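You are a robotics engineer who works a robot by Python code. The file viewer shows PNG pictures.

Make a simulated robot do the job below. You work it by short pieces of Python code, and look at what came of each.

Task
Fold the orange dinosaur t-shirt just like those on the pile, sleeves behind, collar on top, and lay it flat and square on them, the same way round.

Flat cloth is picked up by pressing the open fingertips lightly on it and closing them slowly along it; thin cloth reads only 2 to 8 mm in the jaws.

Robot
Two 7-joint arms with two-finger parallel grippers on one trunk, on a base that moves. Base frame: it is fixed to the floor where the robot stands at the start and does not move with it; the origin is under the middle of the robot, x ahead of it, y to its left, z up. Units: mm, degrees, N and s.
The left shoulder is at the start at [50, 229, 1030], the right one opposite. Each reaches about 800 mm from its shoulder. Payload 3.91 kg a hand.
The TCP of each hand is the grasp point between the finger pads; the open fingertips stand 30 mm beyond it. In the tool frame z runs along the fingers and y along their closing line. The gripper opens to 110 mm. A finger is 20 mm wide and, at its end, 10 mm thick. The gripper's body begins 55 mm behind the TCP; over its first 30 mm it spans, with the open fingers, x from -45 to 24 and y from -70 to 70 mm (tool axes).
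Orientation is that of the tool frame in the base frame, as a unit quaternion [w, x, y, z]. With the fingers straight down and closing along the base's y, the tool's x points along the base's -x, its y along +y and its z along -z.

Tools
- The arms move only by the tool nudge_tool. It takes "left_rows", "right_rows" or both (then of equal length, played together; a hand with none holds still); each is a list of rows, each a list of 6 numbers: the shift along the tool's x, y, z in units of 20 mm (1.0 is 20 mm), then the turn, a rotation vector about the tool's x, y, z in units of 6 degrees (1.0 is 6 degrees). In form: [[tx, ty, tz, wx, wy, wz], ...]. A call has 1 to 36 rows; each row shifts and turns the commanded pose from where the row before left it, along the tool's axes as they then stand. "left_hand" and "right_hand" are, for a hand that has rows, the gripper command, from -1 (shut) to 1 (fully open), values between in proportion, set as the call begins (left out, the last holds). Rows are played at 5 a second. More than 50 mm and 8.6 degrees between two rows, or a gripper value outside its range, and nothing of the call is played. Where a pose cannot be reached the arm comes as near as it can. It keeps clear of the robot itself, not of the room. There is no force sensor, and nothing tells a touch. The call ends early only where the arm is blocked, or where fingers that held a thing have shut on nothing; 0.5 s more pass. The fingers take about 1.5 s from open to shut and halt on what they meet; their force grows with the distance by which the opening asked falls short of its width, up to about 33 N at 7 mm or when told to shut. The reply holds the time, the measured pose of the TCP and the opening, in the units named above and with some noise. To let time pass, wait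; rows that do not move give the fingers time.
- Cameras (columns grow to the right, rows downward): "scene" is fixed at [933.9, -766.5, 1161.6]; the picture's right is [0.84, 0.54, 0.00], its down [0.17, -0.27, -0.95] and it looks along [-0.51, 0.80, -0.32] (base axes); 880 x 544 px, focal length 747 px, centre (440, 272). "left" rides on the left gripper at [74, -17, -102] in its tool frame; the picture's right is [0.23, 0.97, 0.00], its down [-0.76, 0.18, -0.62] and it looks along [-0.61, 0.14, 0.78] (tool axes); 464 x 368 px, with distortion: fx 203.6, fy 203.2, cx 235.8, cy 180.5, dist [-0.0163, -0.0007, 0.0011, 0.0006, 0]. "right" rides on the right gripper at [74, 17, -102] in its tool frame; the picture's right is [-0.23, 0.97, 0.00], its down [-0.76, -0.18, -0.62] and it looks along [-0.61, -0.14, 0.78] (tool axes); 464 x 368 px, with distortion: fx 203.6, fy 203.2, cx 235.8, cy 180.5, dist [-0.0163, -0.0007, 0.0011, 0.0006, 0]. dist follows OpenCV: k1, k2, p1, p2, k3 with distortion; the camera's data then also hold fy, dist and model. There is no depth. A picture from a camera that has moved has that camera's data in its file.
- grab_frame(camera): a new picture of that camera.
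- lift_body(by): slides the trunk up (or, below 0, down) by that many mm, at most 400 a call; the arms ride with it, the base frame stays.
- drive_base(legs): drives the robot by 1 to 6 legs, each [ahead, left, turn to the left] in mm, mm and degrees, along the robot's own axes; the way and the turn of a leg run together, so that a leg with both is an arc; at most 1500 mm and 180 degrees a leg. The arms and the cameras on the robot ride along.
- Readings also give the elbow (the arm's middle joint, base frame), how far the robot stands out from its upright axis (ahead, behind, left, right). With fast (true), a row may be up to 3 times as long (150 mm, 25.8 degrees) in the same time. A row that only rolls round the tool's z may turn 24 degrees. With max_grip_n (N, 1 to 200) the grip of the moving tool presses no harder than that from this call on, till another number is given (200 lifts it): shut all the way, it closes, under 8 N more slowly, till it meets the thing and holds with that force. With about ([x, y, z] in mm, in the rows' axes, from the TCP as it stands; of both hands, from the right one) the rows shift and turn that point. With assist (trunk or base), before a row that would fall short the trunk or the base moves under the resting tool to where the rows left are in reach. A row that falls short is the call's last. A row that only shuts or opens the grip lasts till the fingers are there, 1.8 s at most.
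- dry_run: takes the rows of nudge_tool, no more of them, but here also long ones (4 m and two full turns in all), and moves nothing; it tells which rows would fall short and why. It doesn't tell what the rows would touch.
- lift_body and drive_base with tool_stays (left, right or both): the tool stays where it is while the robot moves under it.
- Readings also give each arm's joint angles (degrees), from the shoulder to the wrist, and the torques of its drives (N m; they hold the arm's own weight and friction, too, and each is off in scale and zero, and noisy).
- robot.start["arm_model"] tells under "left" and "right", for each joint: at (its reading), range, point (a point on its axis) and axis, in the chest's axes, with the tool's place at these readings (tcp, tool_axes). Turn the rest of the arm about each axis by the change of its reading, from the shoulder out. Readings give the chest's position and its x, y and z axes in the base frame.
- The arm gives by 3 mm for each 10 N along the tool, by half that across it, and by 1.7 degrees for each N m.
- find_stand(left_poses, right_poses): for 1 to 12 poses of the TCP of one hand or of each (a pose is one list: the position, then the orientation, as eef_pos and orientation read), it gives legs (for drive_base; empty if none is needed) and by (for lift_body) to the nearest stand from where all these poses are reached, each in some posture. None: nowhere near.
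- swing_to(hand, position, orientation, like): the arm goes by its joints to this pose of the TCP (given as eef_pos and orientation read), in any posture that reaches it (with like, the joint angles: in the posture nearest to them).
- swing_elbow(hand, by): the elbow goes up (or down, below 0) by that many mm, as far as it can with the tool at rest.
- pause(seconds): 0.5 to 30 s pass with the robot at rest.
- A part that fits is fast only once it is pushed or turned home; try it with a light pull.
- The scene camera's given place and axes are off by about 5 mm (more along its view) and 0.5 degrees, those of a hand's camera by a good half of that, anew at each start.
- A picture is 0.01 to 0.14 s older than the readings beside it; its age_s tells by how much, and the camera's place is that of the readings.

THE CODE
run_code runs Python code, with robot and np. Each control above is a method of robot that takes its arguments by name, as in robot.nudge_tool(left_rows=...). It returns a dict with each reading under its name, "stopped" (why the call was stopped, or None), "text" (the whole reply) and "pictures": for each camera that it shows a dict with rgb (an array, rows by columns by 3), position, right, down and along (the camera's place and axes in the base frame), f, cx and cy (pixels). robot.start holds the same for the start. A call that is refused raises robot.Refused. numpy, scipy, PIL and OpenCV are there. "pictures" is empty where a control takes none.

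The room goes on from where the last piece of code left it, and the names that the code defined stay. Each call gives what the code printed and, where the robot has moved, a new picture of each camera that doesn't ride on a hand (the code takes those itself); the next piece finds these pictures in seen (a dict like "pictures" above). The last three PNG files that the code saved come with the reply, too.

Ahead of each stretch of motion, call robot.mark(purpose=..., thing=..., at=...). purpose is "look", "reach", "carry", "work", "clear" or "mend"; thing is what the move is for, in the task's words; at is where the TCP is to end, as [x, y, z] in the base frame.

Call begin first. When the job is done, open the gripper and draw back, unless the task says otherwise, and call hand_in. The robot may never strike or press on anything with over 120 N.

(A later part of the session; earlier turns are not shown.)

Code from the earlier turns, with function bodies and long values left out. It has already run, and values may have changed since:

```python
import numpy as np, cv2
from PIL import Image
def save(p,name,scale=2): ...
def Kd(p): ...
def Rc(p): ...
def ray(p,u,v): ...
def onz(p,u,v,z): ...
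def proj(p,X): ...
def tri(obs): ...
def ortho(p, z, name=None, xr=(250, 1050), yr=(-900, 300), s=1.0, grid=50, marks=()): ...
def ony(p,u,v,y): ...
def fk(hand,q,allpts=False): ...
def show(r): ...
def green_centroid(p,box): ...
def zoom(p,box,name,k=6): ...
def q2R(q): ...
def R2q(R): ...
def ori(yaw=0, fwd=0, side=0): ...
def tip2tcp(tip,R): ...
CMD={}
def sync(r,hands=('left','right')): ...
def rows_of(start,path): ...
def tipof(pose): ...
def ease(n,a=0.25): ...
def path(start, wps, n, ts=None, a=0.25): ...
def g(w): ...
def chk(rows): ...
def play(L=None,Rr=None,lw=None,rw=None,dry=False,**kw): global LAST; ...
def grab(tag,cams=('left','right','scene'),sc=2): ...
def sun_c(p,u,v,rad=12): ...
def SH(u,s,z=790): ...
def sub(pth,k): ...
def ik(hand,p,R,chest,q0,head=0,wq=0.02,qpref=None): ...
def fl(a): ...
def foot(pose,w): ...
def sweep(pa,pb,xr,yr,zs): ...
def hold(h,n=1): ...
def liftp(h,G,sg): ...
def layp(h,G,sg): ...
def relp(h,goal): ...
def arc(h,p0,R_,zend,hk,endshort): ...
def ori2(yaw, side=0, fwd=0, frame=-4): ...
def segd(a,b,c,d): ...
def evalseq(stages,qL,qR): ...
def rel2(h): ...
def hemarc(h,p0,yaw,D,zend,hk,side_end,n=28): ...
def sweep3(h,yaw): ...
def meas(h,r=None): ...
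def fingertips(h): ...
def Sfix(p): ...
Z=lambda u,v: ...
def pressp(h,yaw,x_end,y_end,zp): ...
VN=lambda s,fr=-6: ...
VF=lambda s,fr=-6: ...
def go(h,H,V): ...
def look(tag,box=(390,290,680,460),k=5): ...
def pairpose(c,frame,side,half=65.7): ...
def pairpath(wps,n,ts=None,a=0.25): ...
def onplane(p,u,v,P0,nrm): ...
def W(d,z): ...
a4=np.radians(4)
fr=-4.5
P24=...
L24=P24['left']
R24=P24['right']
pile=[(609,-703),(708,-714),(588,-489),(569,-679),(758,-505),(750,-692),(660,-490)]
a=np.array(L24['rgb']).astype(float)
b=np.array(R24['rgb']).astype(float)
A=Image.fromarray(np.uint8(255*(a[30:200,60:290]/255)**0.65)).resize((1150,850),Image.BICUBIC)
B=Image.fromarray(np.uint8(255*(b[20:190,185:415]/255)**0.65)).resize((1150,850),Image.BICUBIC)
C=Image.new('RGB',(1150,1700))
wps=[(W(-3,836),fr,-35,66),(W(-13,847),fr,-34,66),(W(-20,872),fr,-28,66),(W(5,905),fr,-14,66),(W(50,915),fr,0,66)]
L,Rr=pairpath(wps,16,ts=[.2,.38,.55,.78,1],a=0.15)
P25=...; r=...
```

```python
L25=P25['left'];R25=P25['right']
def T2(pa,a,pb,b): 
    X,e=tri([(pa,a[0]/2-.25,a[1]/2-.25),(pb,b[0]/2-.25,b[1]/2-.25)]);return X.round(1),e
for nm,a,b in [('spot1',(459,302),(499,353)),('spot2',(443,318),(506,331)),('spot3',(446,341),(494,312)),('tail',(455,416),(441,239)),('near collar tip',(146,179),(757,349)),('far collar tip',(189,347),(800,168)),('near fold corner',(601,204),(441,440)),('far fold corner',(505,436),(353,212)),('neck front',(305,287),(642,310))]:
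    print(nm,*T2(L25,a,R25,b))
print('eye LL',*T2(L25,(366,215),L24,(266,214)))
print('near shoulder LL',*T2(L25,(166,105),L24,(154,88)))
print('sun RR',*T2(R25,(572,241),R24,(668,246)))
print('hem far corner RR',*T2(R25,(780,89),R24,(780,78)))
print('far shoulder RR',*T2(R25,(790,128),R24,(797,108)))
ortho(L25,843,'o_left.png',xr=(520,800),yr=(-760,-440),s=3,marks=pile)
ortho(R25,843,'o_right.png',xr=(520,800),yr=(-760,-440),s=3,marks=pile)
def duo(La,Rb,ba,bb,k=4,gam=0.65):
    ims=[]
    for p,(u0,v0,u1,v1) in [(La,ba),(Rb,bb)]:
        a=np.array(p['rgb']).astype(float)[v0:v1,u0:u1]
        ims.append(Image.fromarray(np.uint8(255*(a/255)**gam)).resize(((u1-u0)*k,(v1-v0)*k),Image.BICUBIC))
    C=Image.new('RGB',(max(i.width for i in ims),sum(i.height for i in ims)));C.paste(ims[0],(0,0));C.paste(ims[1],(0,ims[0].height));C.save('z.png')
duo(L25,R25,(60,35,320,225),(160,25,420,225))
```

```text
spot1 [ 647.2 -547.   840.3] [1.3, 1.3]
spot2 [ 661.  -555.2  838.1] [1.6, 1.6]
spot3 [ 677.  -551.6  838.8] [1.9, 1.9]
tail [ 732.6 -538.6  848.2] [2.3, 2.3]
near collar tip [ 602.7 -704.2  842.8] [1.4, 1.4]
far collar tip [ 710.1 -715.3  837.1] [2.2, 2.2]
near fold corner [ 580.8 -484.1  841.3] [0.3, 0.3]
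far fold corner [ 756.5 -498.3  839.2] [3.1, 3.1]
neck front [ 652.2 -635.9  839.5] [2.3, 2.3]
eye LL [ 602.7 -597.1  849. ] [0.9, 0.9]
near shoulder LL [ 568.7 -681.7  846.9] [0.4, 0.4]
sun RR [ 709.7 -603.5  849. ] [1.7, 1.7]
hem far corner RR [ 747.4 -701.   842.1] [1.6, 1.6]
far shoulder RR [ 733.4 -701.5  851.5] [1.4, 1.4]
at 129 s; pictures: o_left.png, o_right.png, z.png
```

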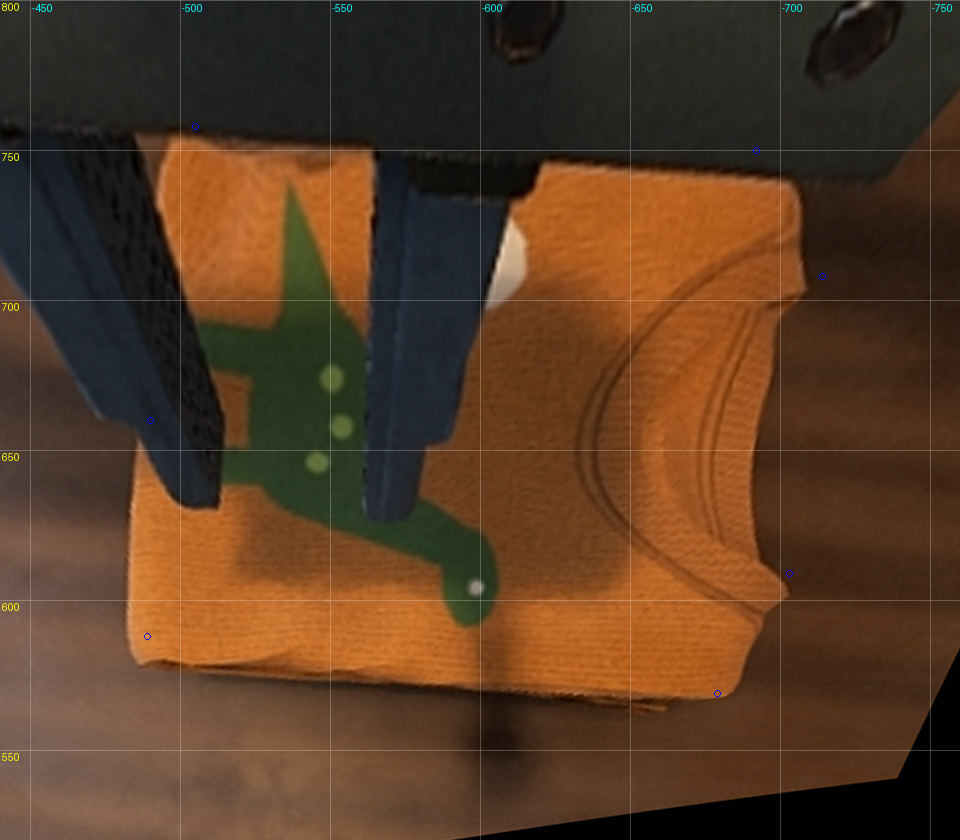

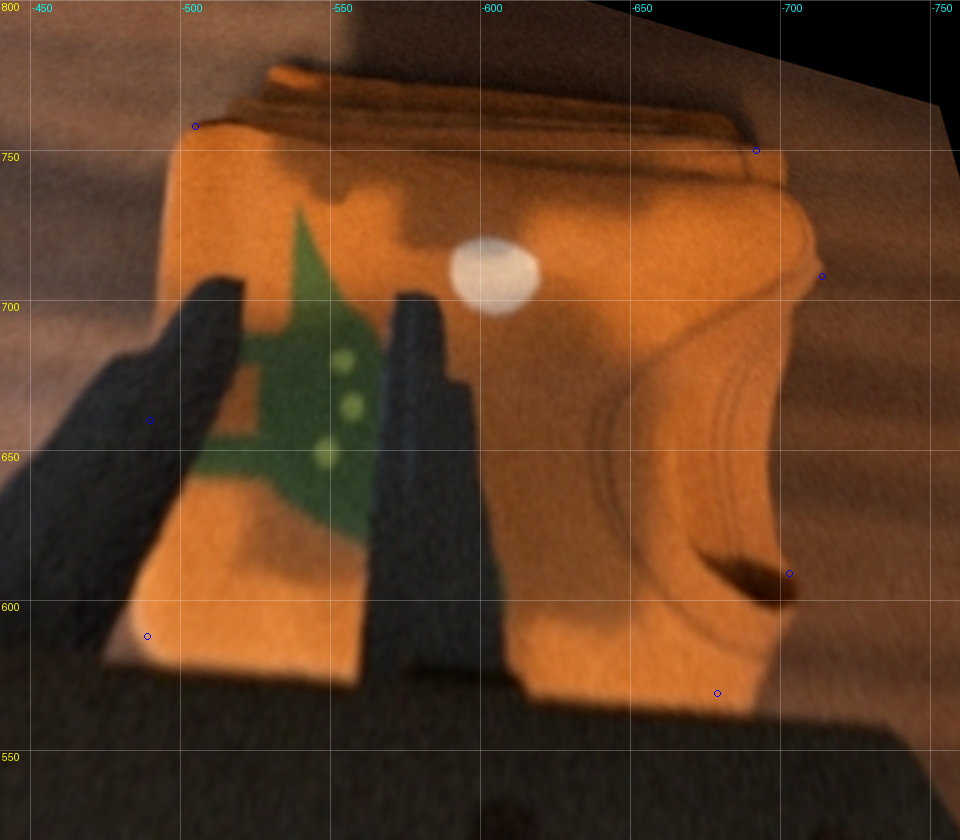

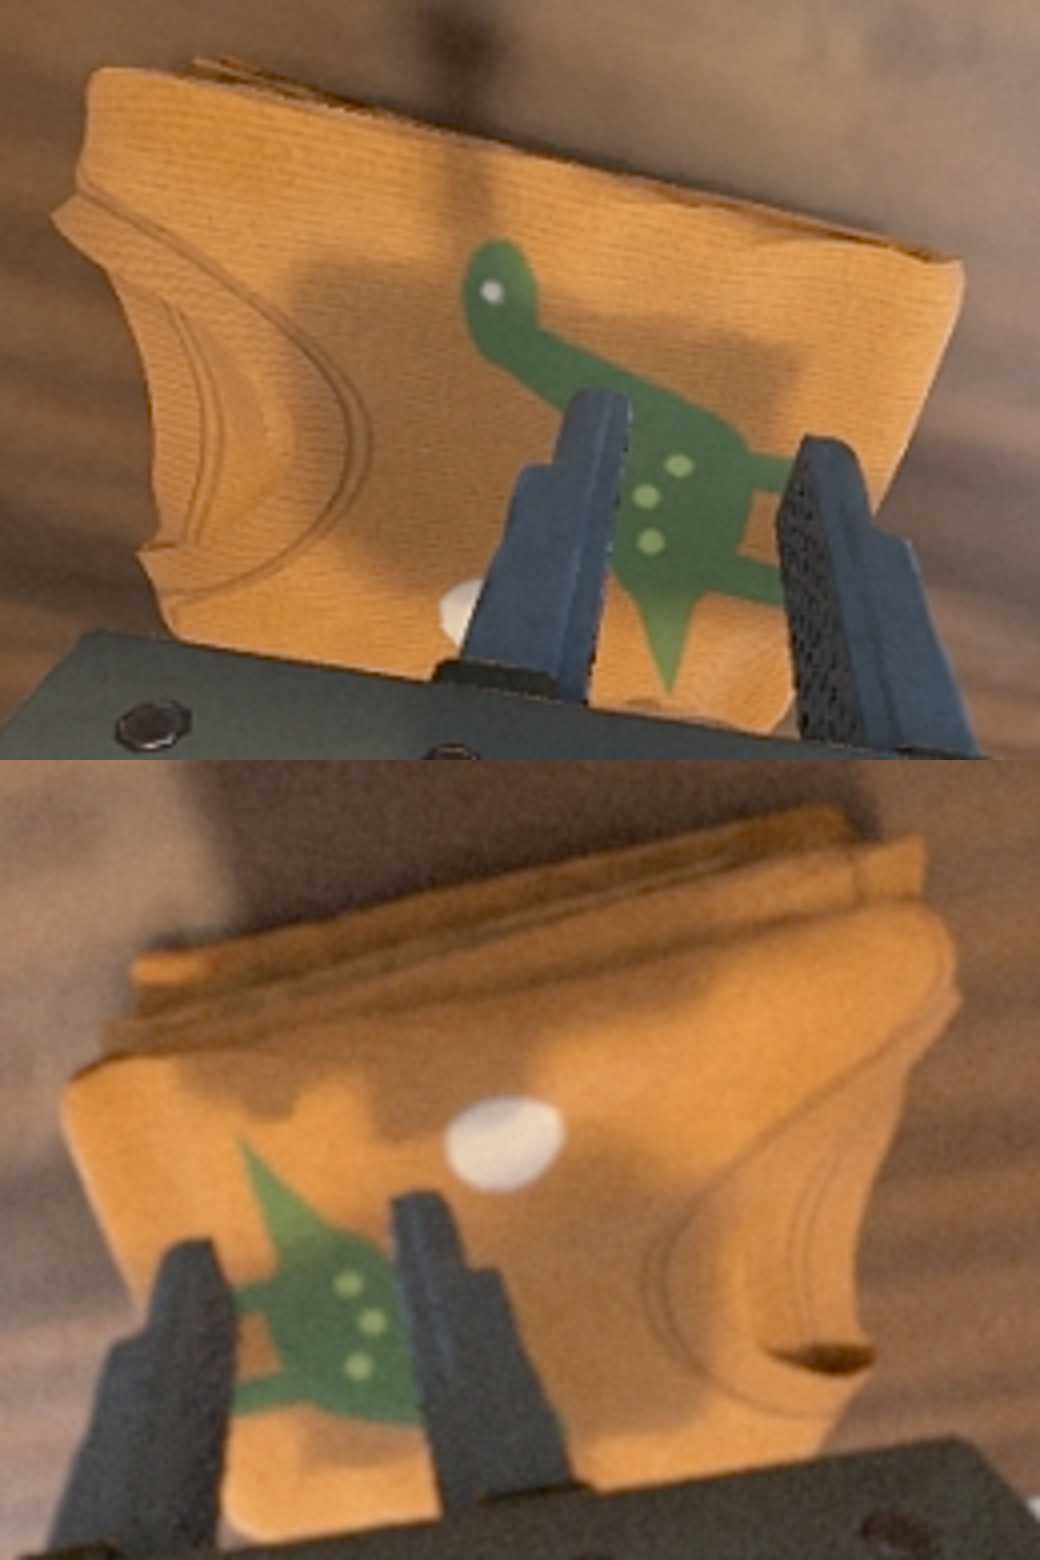

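```python
PL=np.array([586,-621,832.]);PR=np.array([731,-631,830.])
RN2=VN(0,-4.5);RF2=VF(0,-4.5)
L=path(CMD['left'],[(PL+[0,10,55],RN2),(PL+[0,0,25],RN2),(PL,RN2)],12,ts=np.array([.42,.66,1]),a=0.25);L+=[L[-1]]*2
Rr=path(CMD['right'],[(PR+[0,10,55],RF2),(PR+[0,0,27],RF2),(PR,RF2)],12,ts=np.array([.42,.66,1]),a=0.25);Rr+=[Rr[-1]]*2
r=play(L,Rr,dry=True)
if 'every row is in reach' in r['text']:
    robot.mark(purpose='work',thing='folded orange dinosaur t-shirt: pat its side folds flat',at=fl((L[-1][0]+Rr[-1][0])/2))
    r=play(L,Rr,lw=72,rw=72)
    P26=grab('26',('left','right'))
```

```text
[(np.float64(19.1), np.float64(0.0)), (np.float64(18.8), np.float64(0.0))]
every row is in reach
t 131.8 stopped None
  left tip [ 588.5 -622.   832.5] err [ 2.6 -0.9  0.5] [-0.2  0.2  0.1] w 72.4 q [  80   -4 -102   92   80  -79   94] tq [11.11, -0.58, 4.44, 0.47, -0.16, 0.0, -0.01]
  right tip [ 731.6 -632.1  832.7] err [ 0.7 -1.2  2.7] [ 0.1  0.1 -0.3] w 72.1 q [  85   30 -104   92  -95   74   68] tq [11.26, -0.82, 4.89, -0.85, -0.13, -0.19, 0.07]
at 132 s; pictures: scene, left_26.png, right_26.png
```

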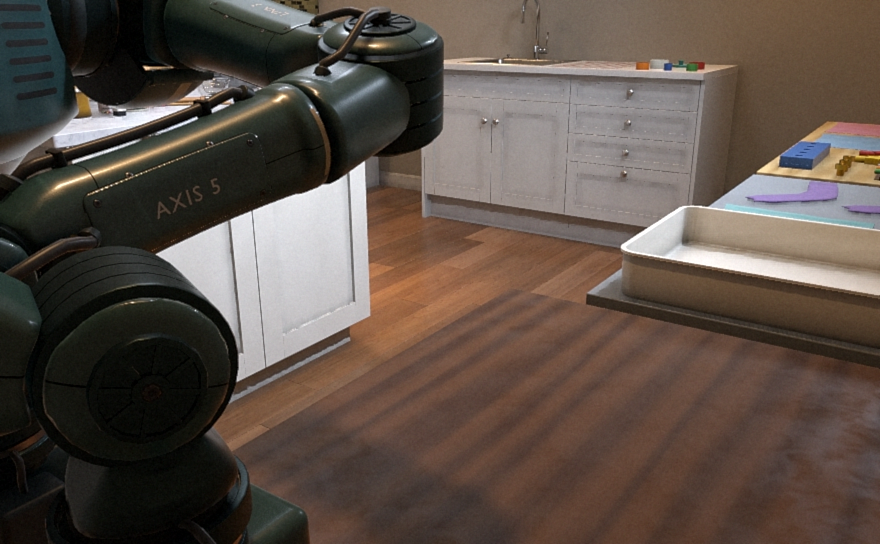

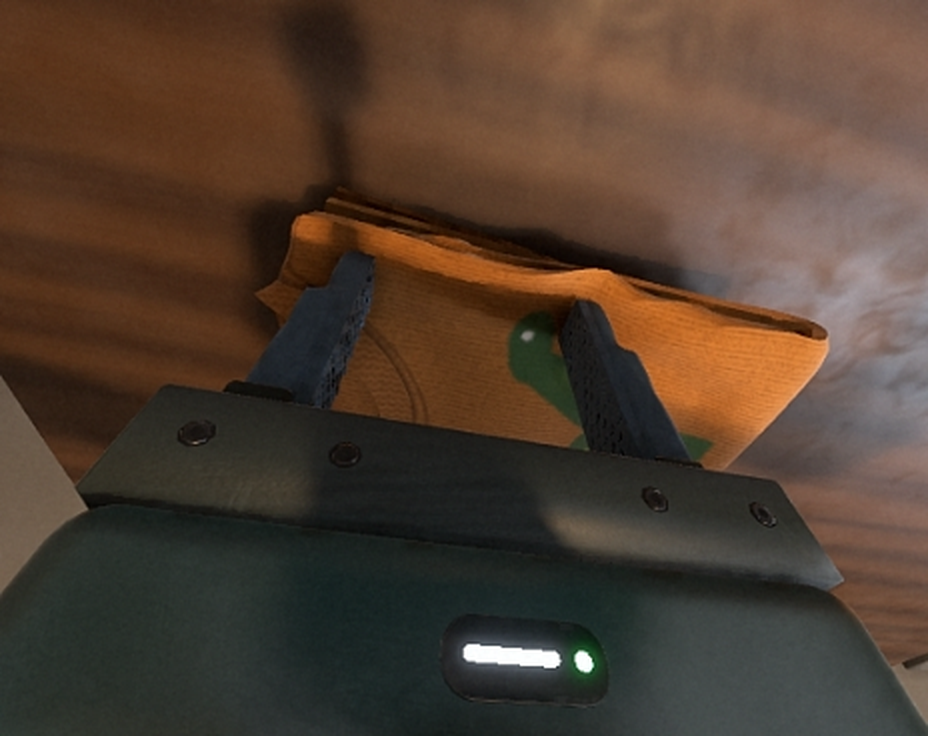

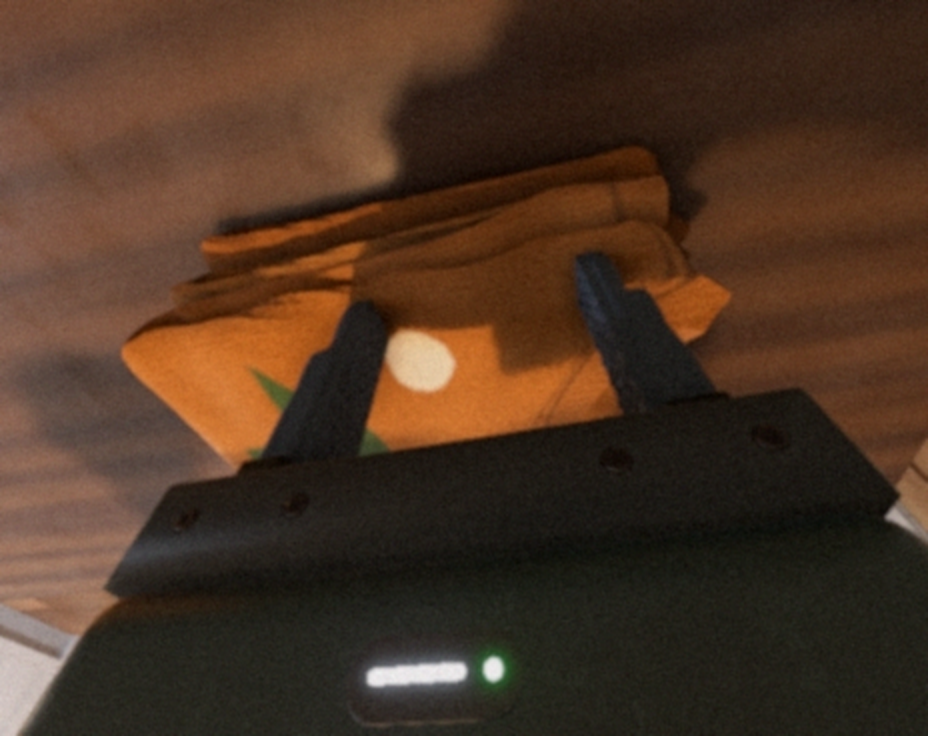

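```python
L=path(CMD['left'],[(PL+[0,0,40],RN2),(PL+[0,25,95],RN2)],8,a=0.3)
Rr=path(CMD['right'],[(PR+[0,0,40],RF2),(PR+[0,25,97],RF2)],8,a=0.3)
robot.mark(purpose='clear',thing='folded orange dinosaur t-shirt on the pile',at=fl((L[-1][0]+Rr[-1][0])/2))
r=play(L,Rr)
P27=grab('27',('left','right'))
```

```text
t 134.0 stopped None
  left tip [ 589.  -596.8  925.3] err [ 3.1 -0.8 -1.7] [0.  0.2 0.3] w 72.4 q [ 88   1 -94 101  88 -87  96] tq [13.05, -0.31, 6.81, 0.02, 0.07, -0.09, -0.05]
  right tip [ 732.4 -607.7  927.9] err [ 1.4 -1.6  0.9] [-0.1  0.  -0.2] w 72.2 q [ 93  28 -98  94 -88  83  70] tq [13.76, -0.87, 6.28, -1.54, -0.04, 0.11, 0.12]
at 134 s; pictures: scene, left_27.png, right_27.png
```

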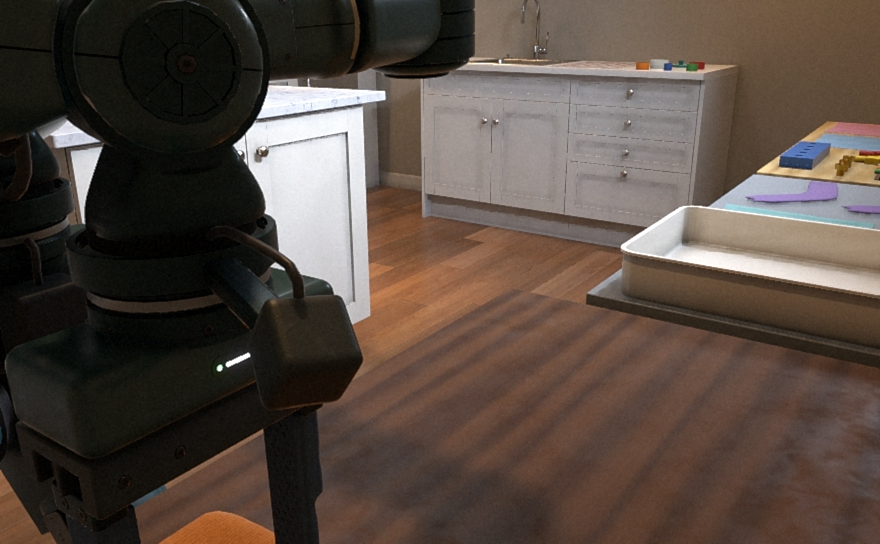

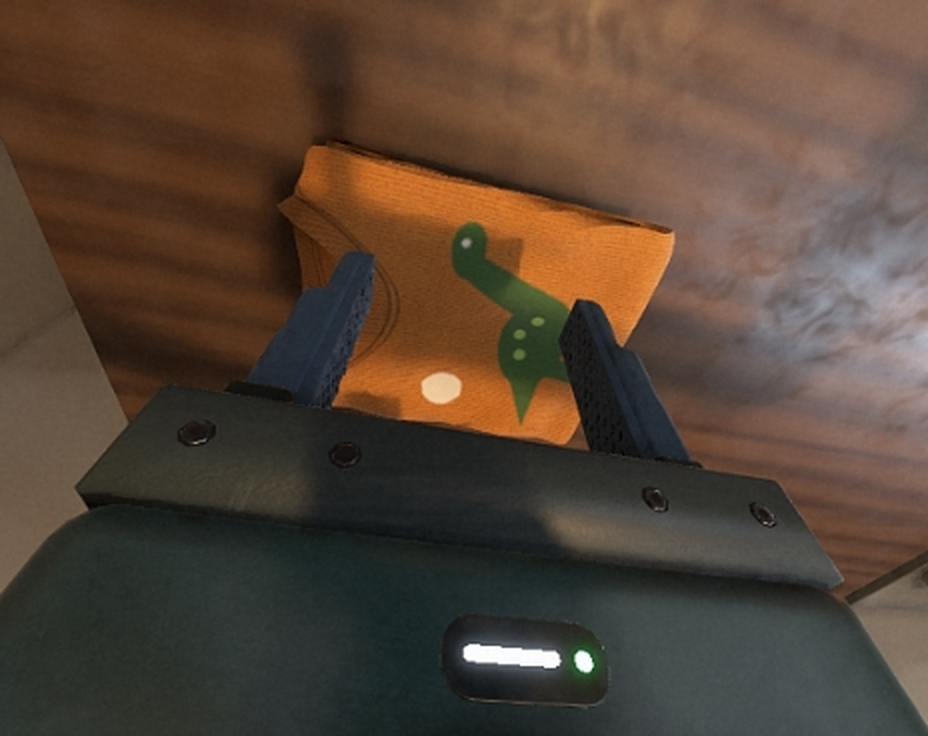

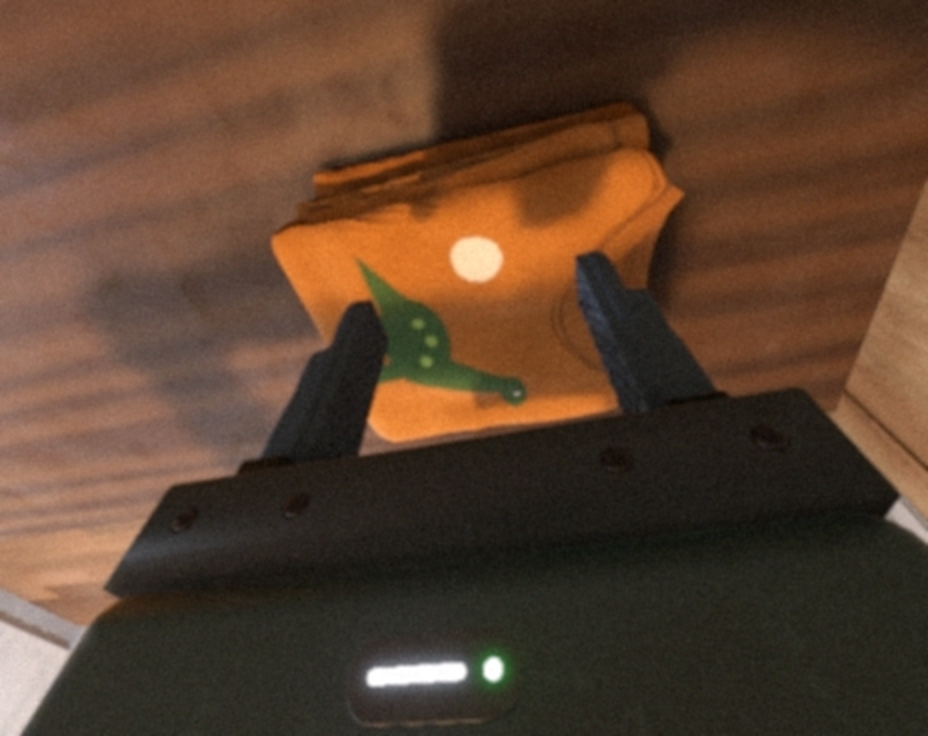

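```python
L27=P27['left'];R27=P27['right']
for nm,a,b in [('spot1',(538,322),(426,361)),('spot2',(520,334),(431,341)),('spot3',(519,354),(418,324)),('tail',(521,425),(356,257)),('sun',(441,388),(476,259)),('eye',(466,243),(515,393)),('near fold corner',(673,234),(386,440)),('far fold corner',(567,443),(273,238))]:
    print(nm,*T2(L27,a,R27,b))
L26=P26['left'];R26=P26['right']
print('near collar',*T2(L27,(278,206),L25,(146,179)))
print('far collar',*T2(R27,(684,193),R26,(731,293)))
print('near shoulder',*T2(L27,(311,148),L25,(166,105)))
ortho(L27,842,'o_left.png',xr=(520,800),yr=(-760,-440),s=3,marks=pile)
ortho(R27,842,'o_right.png',xr=(520,800),yr=(-760,-440),s=3,marks=pile)
duo(L27,R27,(120,55,360,235),(120,40,360,230))
```

```text
spot1 [ 647.  -546.8  840.5] [1.1, 1.1]
spot2 [ 659.8 -555.2  837.4] [1.1, 1.1]
spot3 [ 675.5 -552.3  838. ] [1.1, 1.1]
tail [ 732.9 -539.2  847.8] [1.9, 1.9]
sun [ 709.5 -601.9  843.6] [1.7, 1.7]
eye [ 601.7 -598.8  843.5] [0.5, 0.5]
near fold corner [ 580.3 -486.4  840. ] [0.5, 0.5]
far fold corner [ 755.  -496.1  840.1] [2.7, 2.7]
near collar [ 595.5 -693.5  854.3] [2.7, 2.7]
far collar [ 711.3 -718.1  842.7] [1.0, 1.0]
near shoulder [ 564.2 -673.4  859.3] [1.6, 1.6]
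at 134 s; pictures: o_left.png, o_right.png, z.png
```

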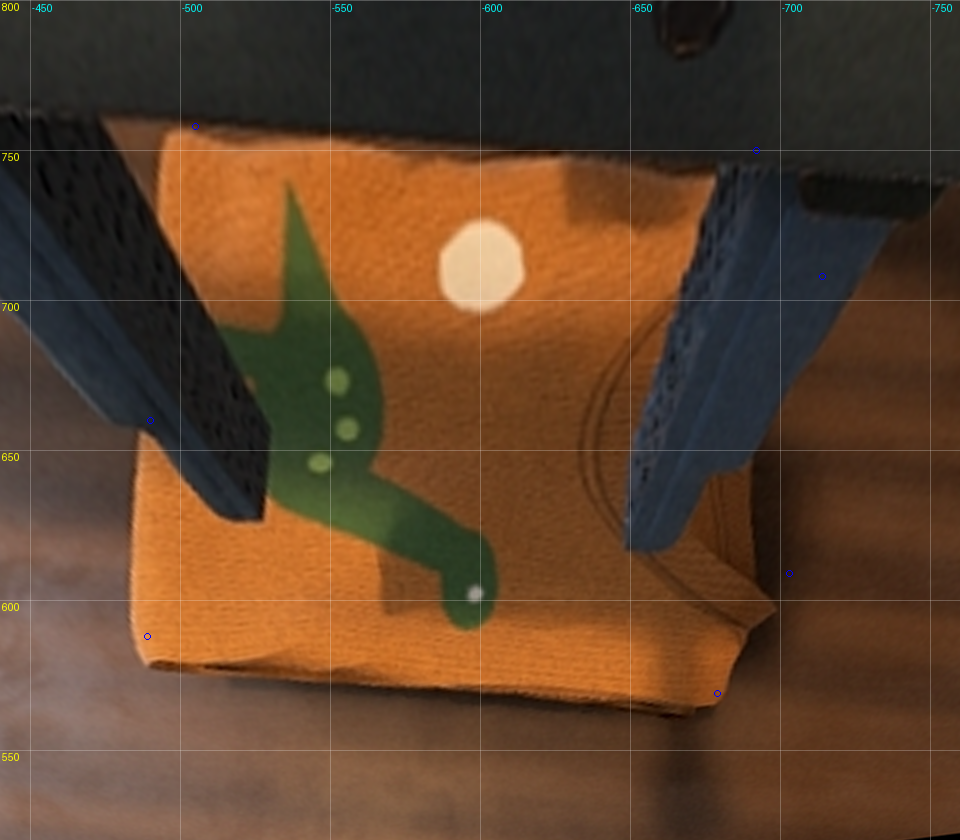

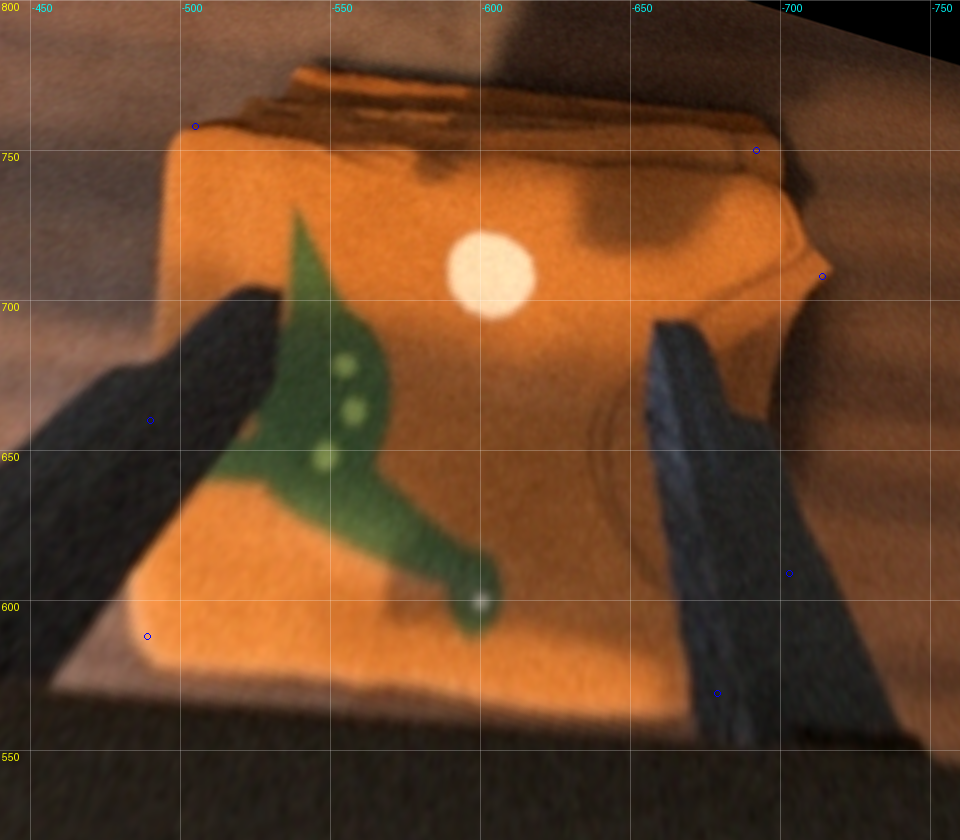

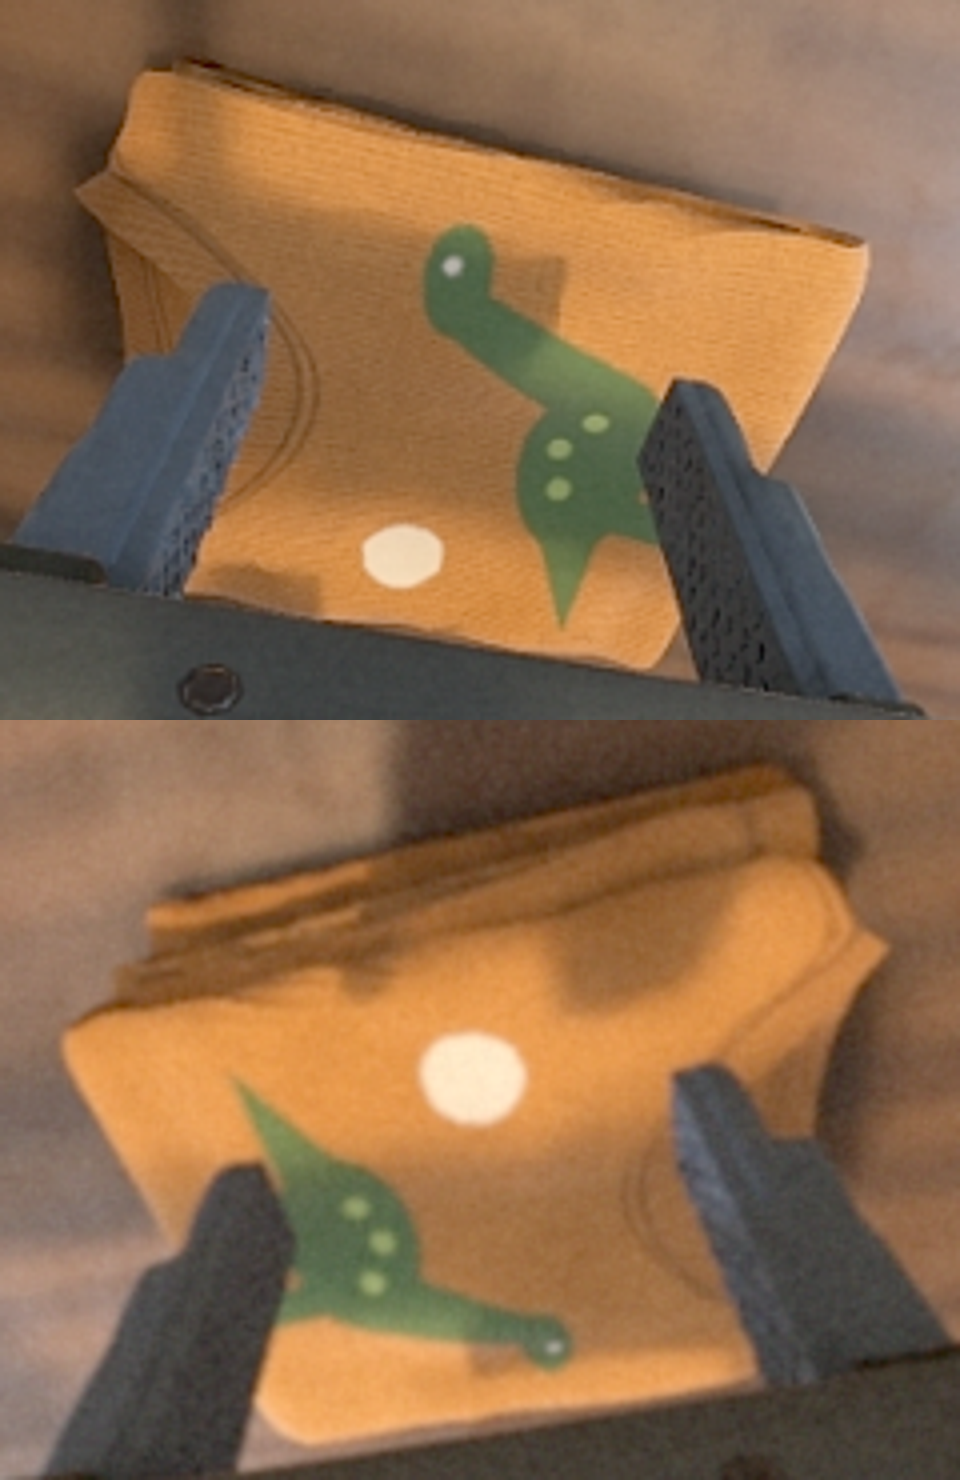

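```python
EL=np.array([545,-470,1010.]);ER=np.array([640,-680,1010.])
L=path(CMD['left'],[(EL,VN(0,-4.5))],9,a=0.35);Rr=path(CMD['right'],[(ER,VF(0,-4.5))],9,a=0.35)
r=play(L,Rr,dry=True)
if 'every row is in reach' in r['text']:
    robot.mark(purpose='clear',thing='folded orange dinosaur t-shirt on the pile',at=fl(L[-1][0]))
    r=play(L,Rr,lw=110,rw=110)
    P28=grab('28',('left','right'))
    ortho(P28['left'],842,'o_left.png',xr=(520,800),yr=(-760,-440),s=3,marks=pile)
```

```text
[(np.float64(26.1), np.float64(0.0)), (np.float64(23.9), np.float64(0.0))]
every row is in reach
t 136.3 stopped None
  left tip [ 547.6 -470.8 1009.6] err [ 2.7 -0.8 -0.4] [0.  0.1 0.1] w 110.0 q [ 97  24 -84 128 101 -94 100] tq [11.71, -0.22, 5.46, -1.54, 0.02, -0.08, 0.01]
  right tip [ 641.  -680.7 1010.9] err [ 1.  -0.8  0.9] [ 0.1 -0.  -0.1] w 110.0 q [104  48 -94 120 -79  91  76] tq [10.43, -0.95, 5.62, -1.69, -0.11, 0.09, 0.19]
at 136 s; pictures: scene, left_28.png, right_28.png, o_left.png
```

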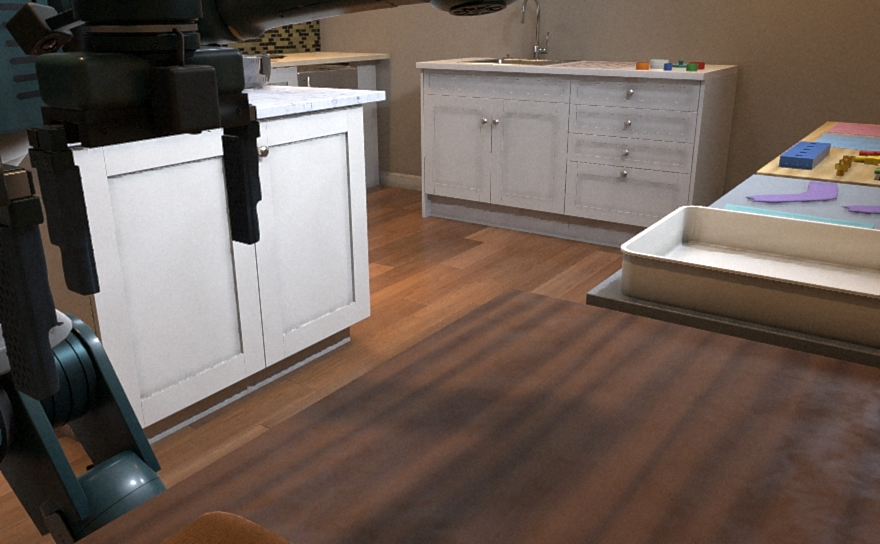

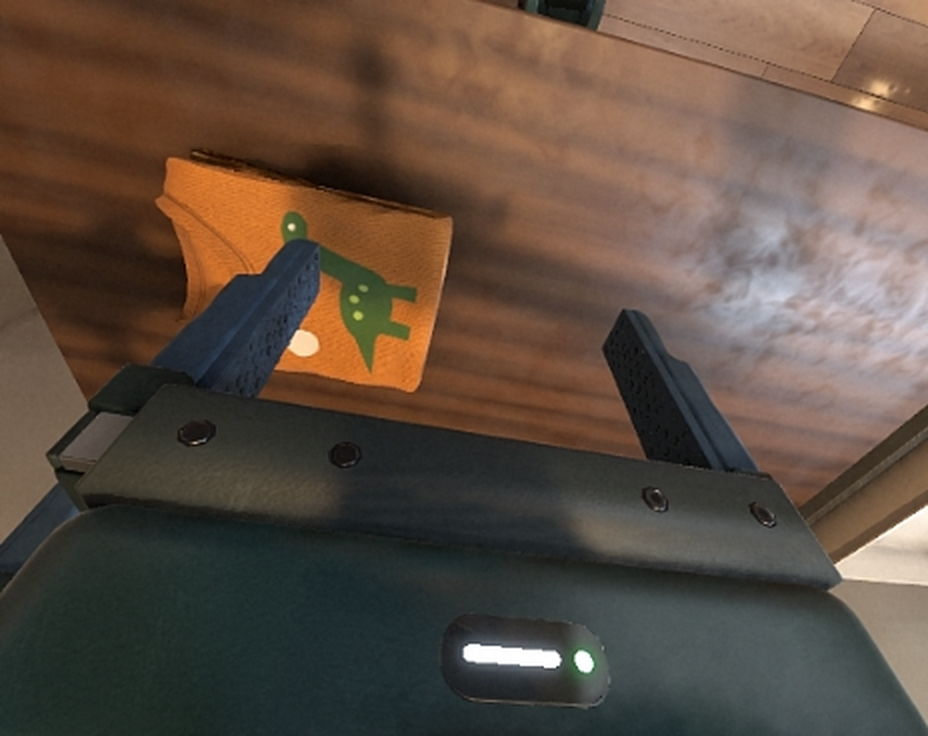

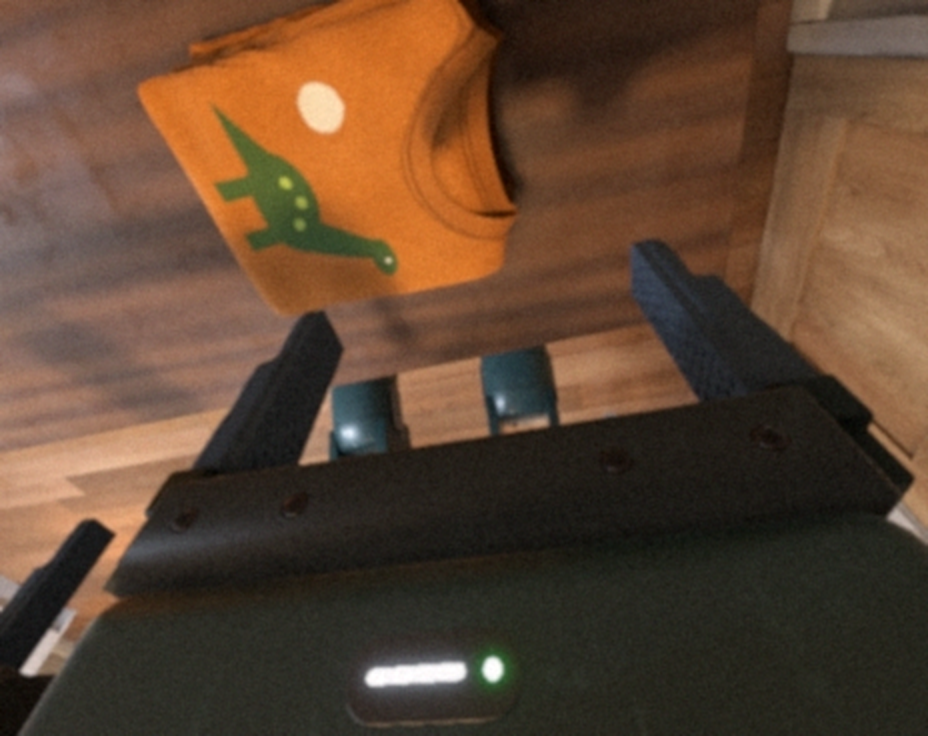

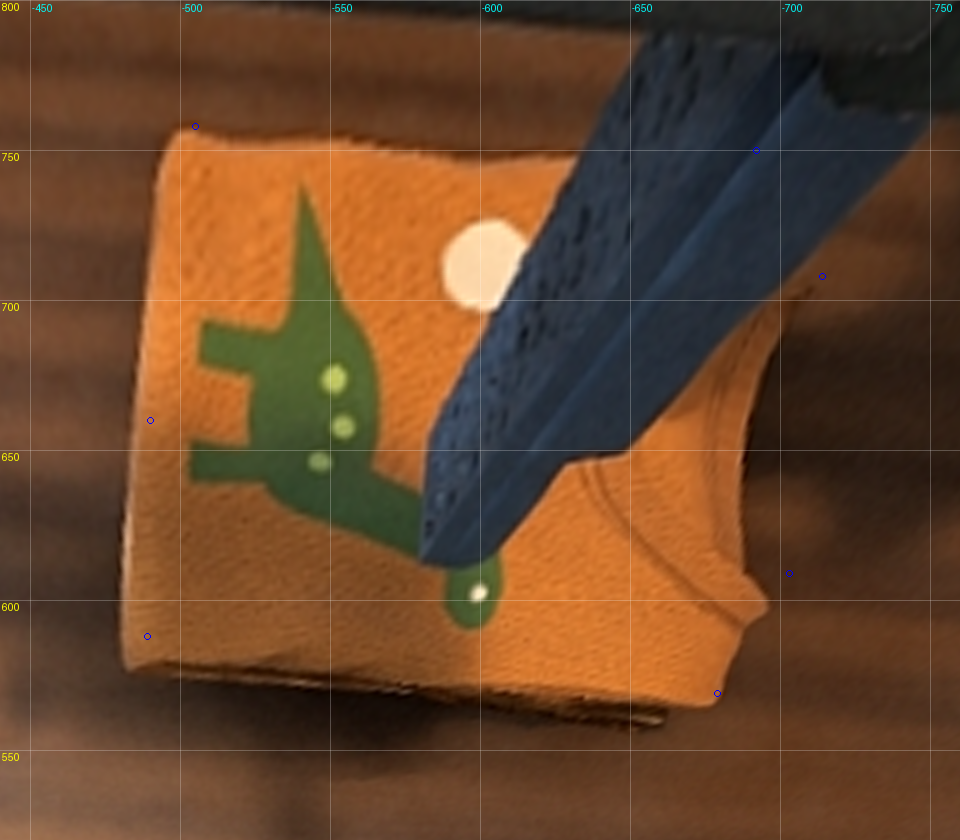

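Request:
hand_in()

```text
Handed in.
```

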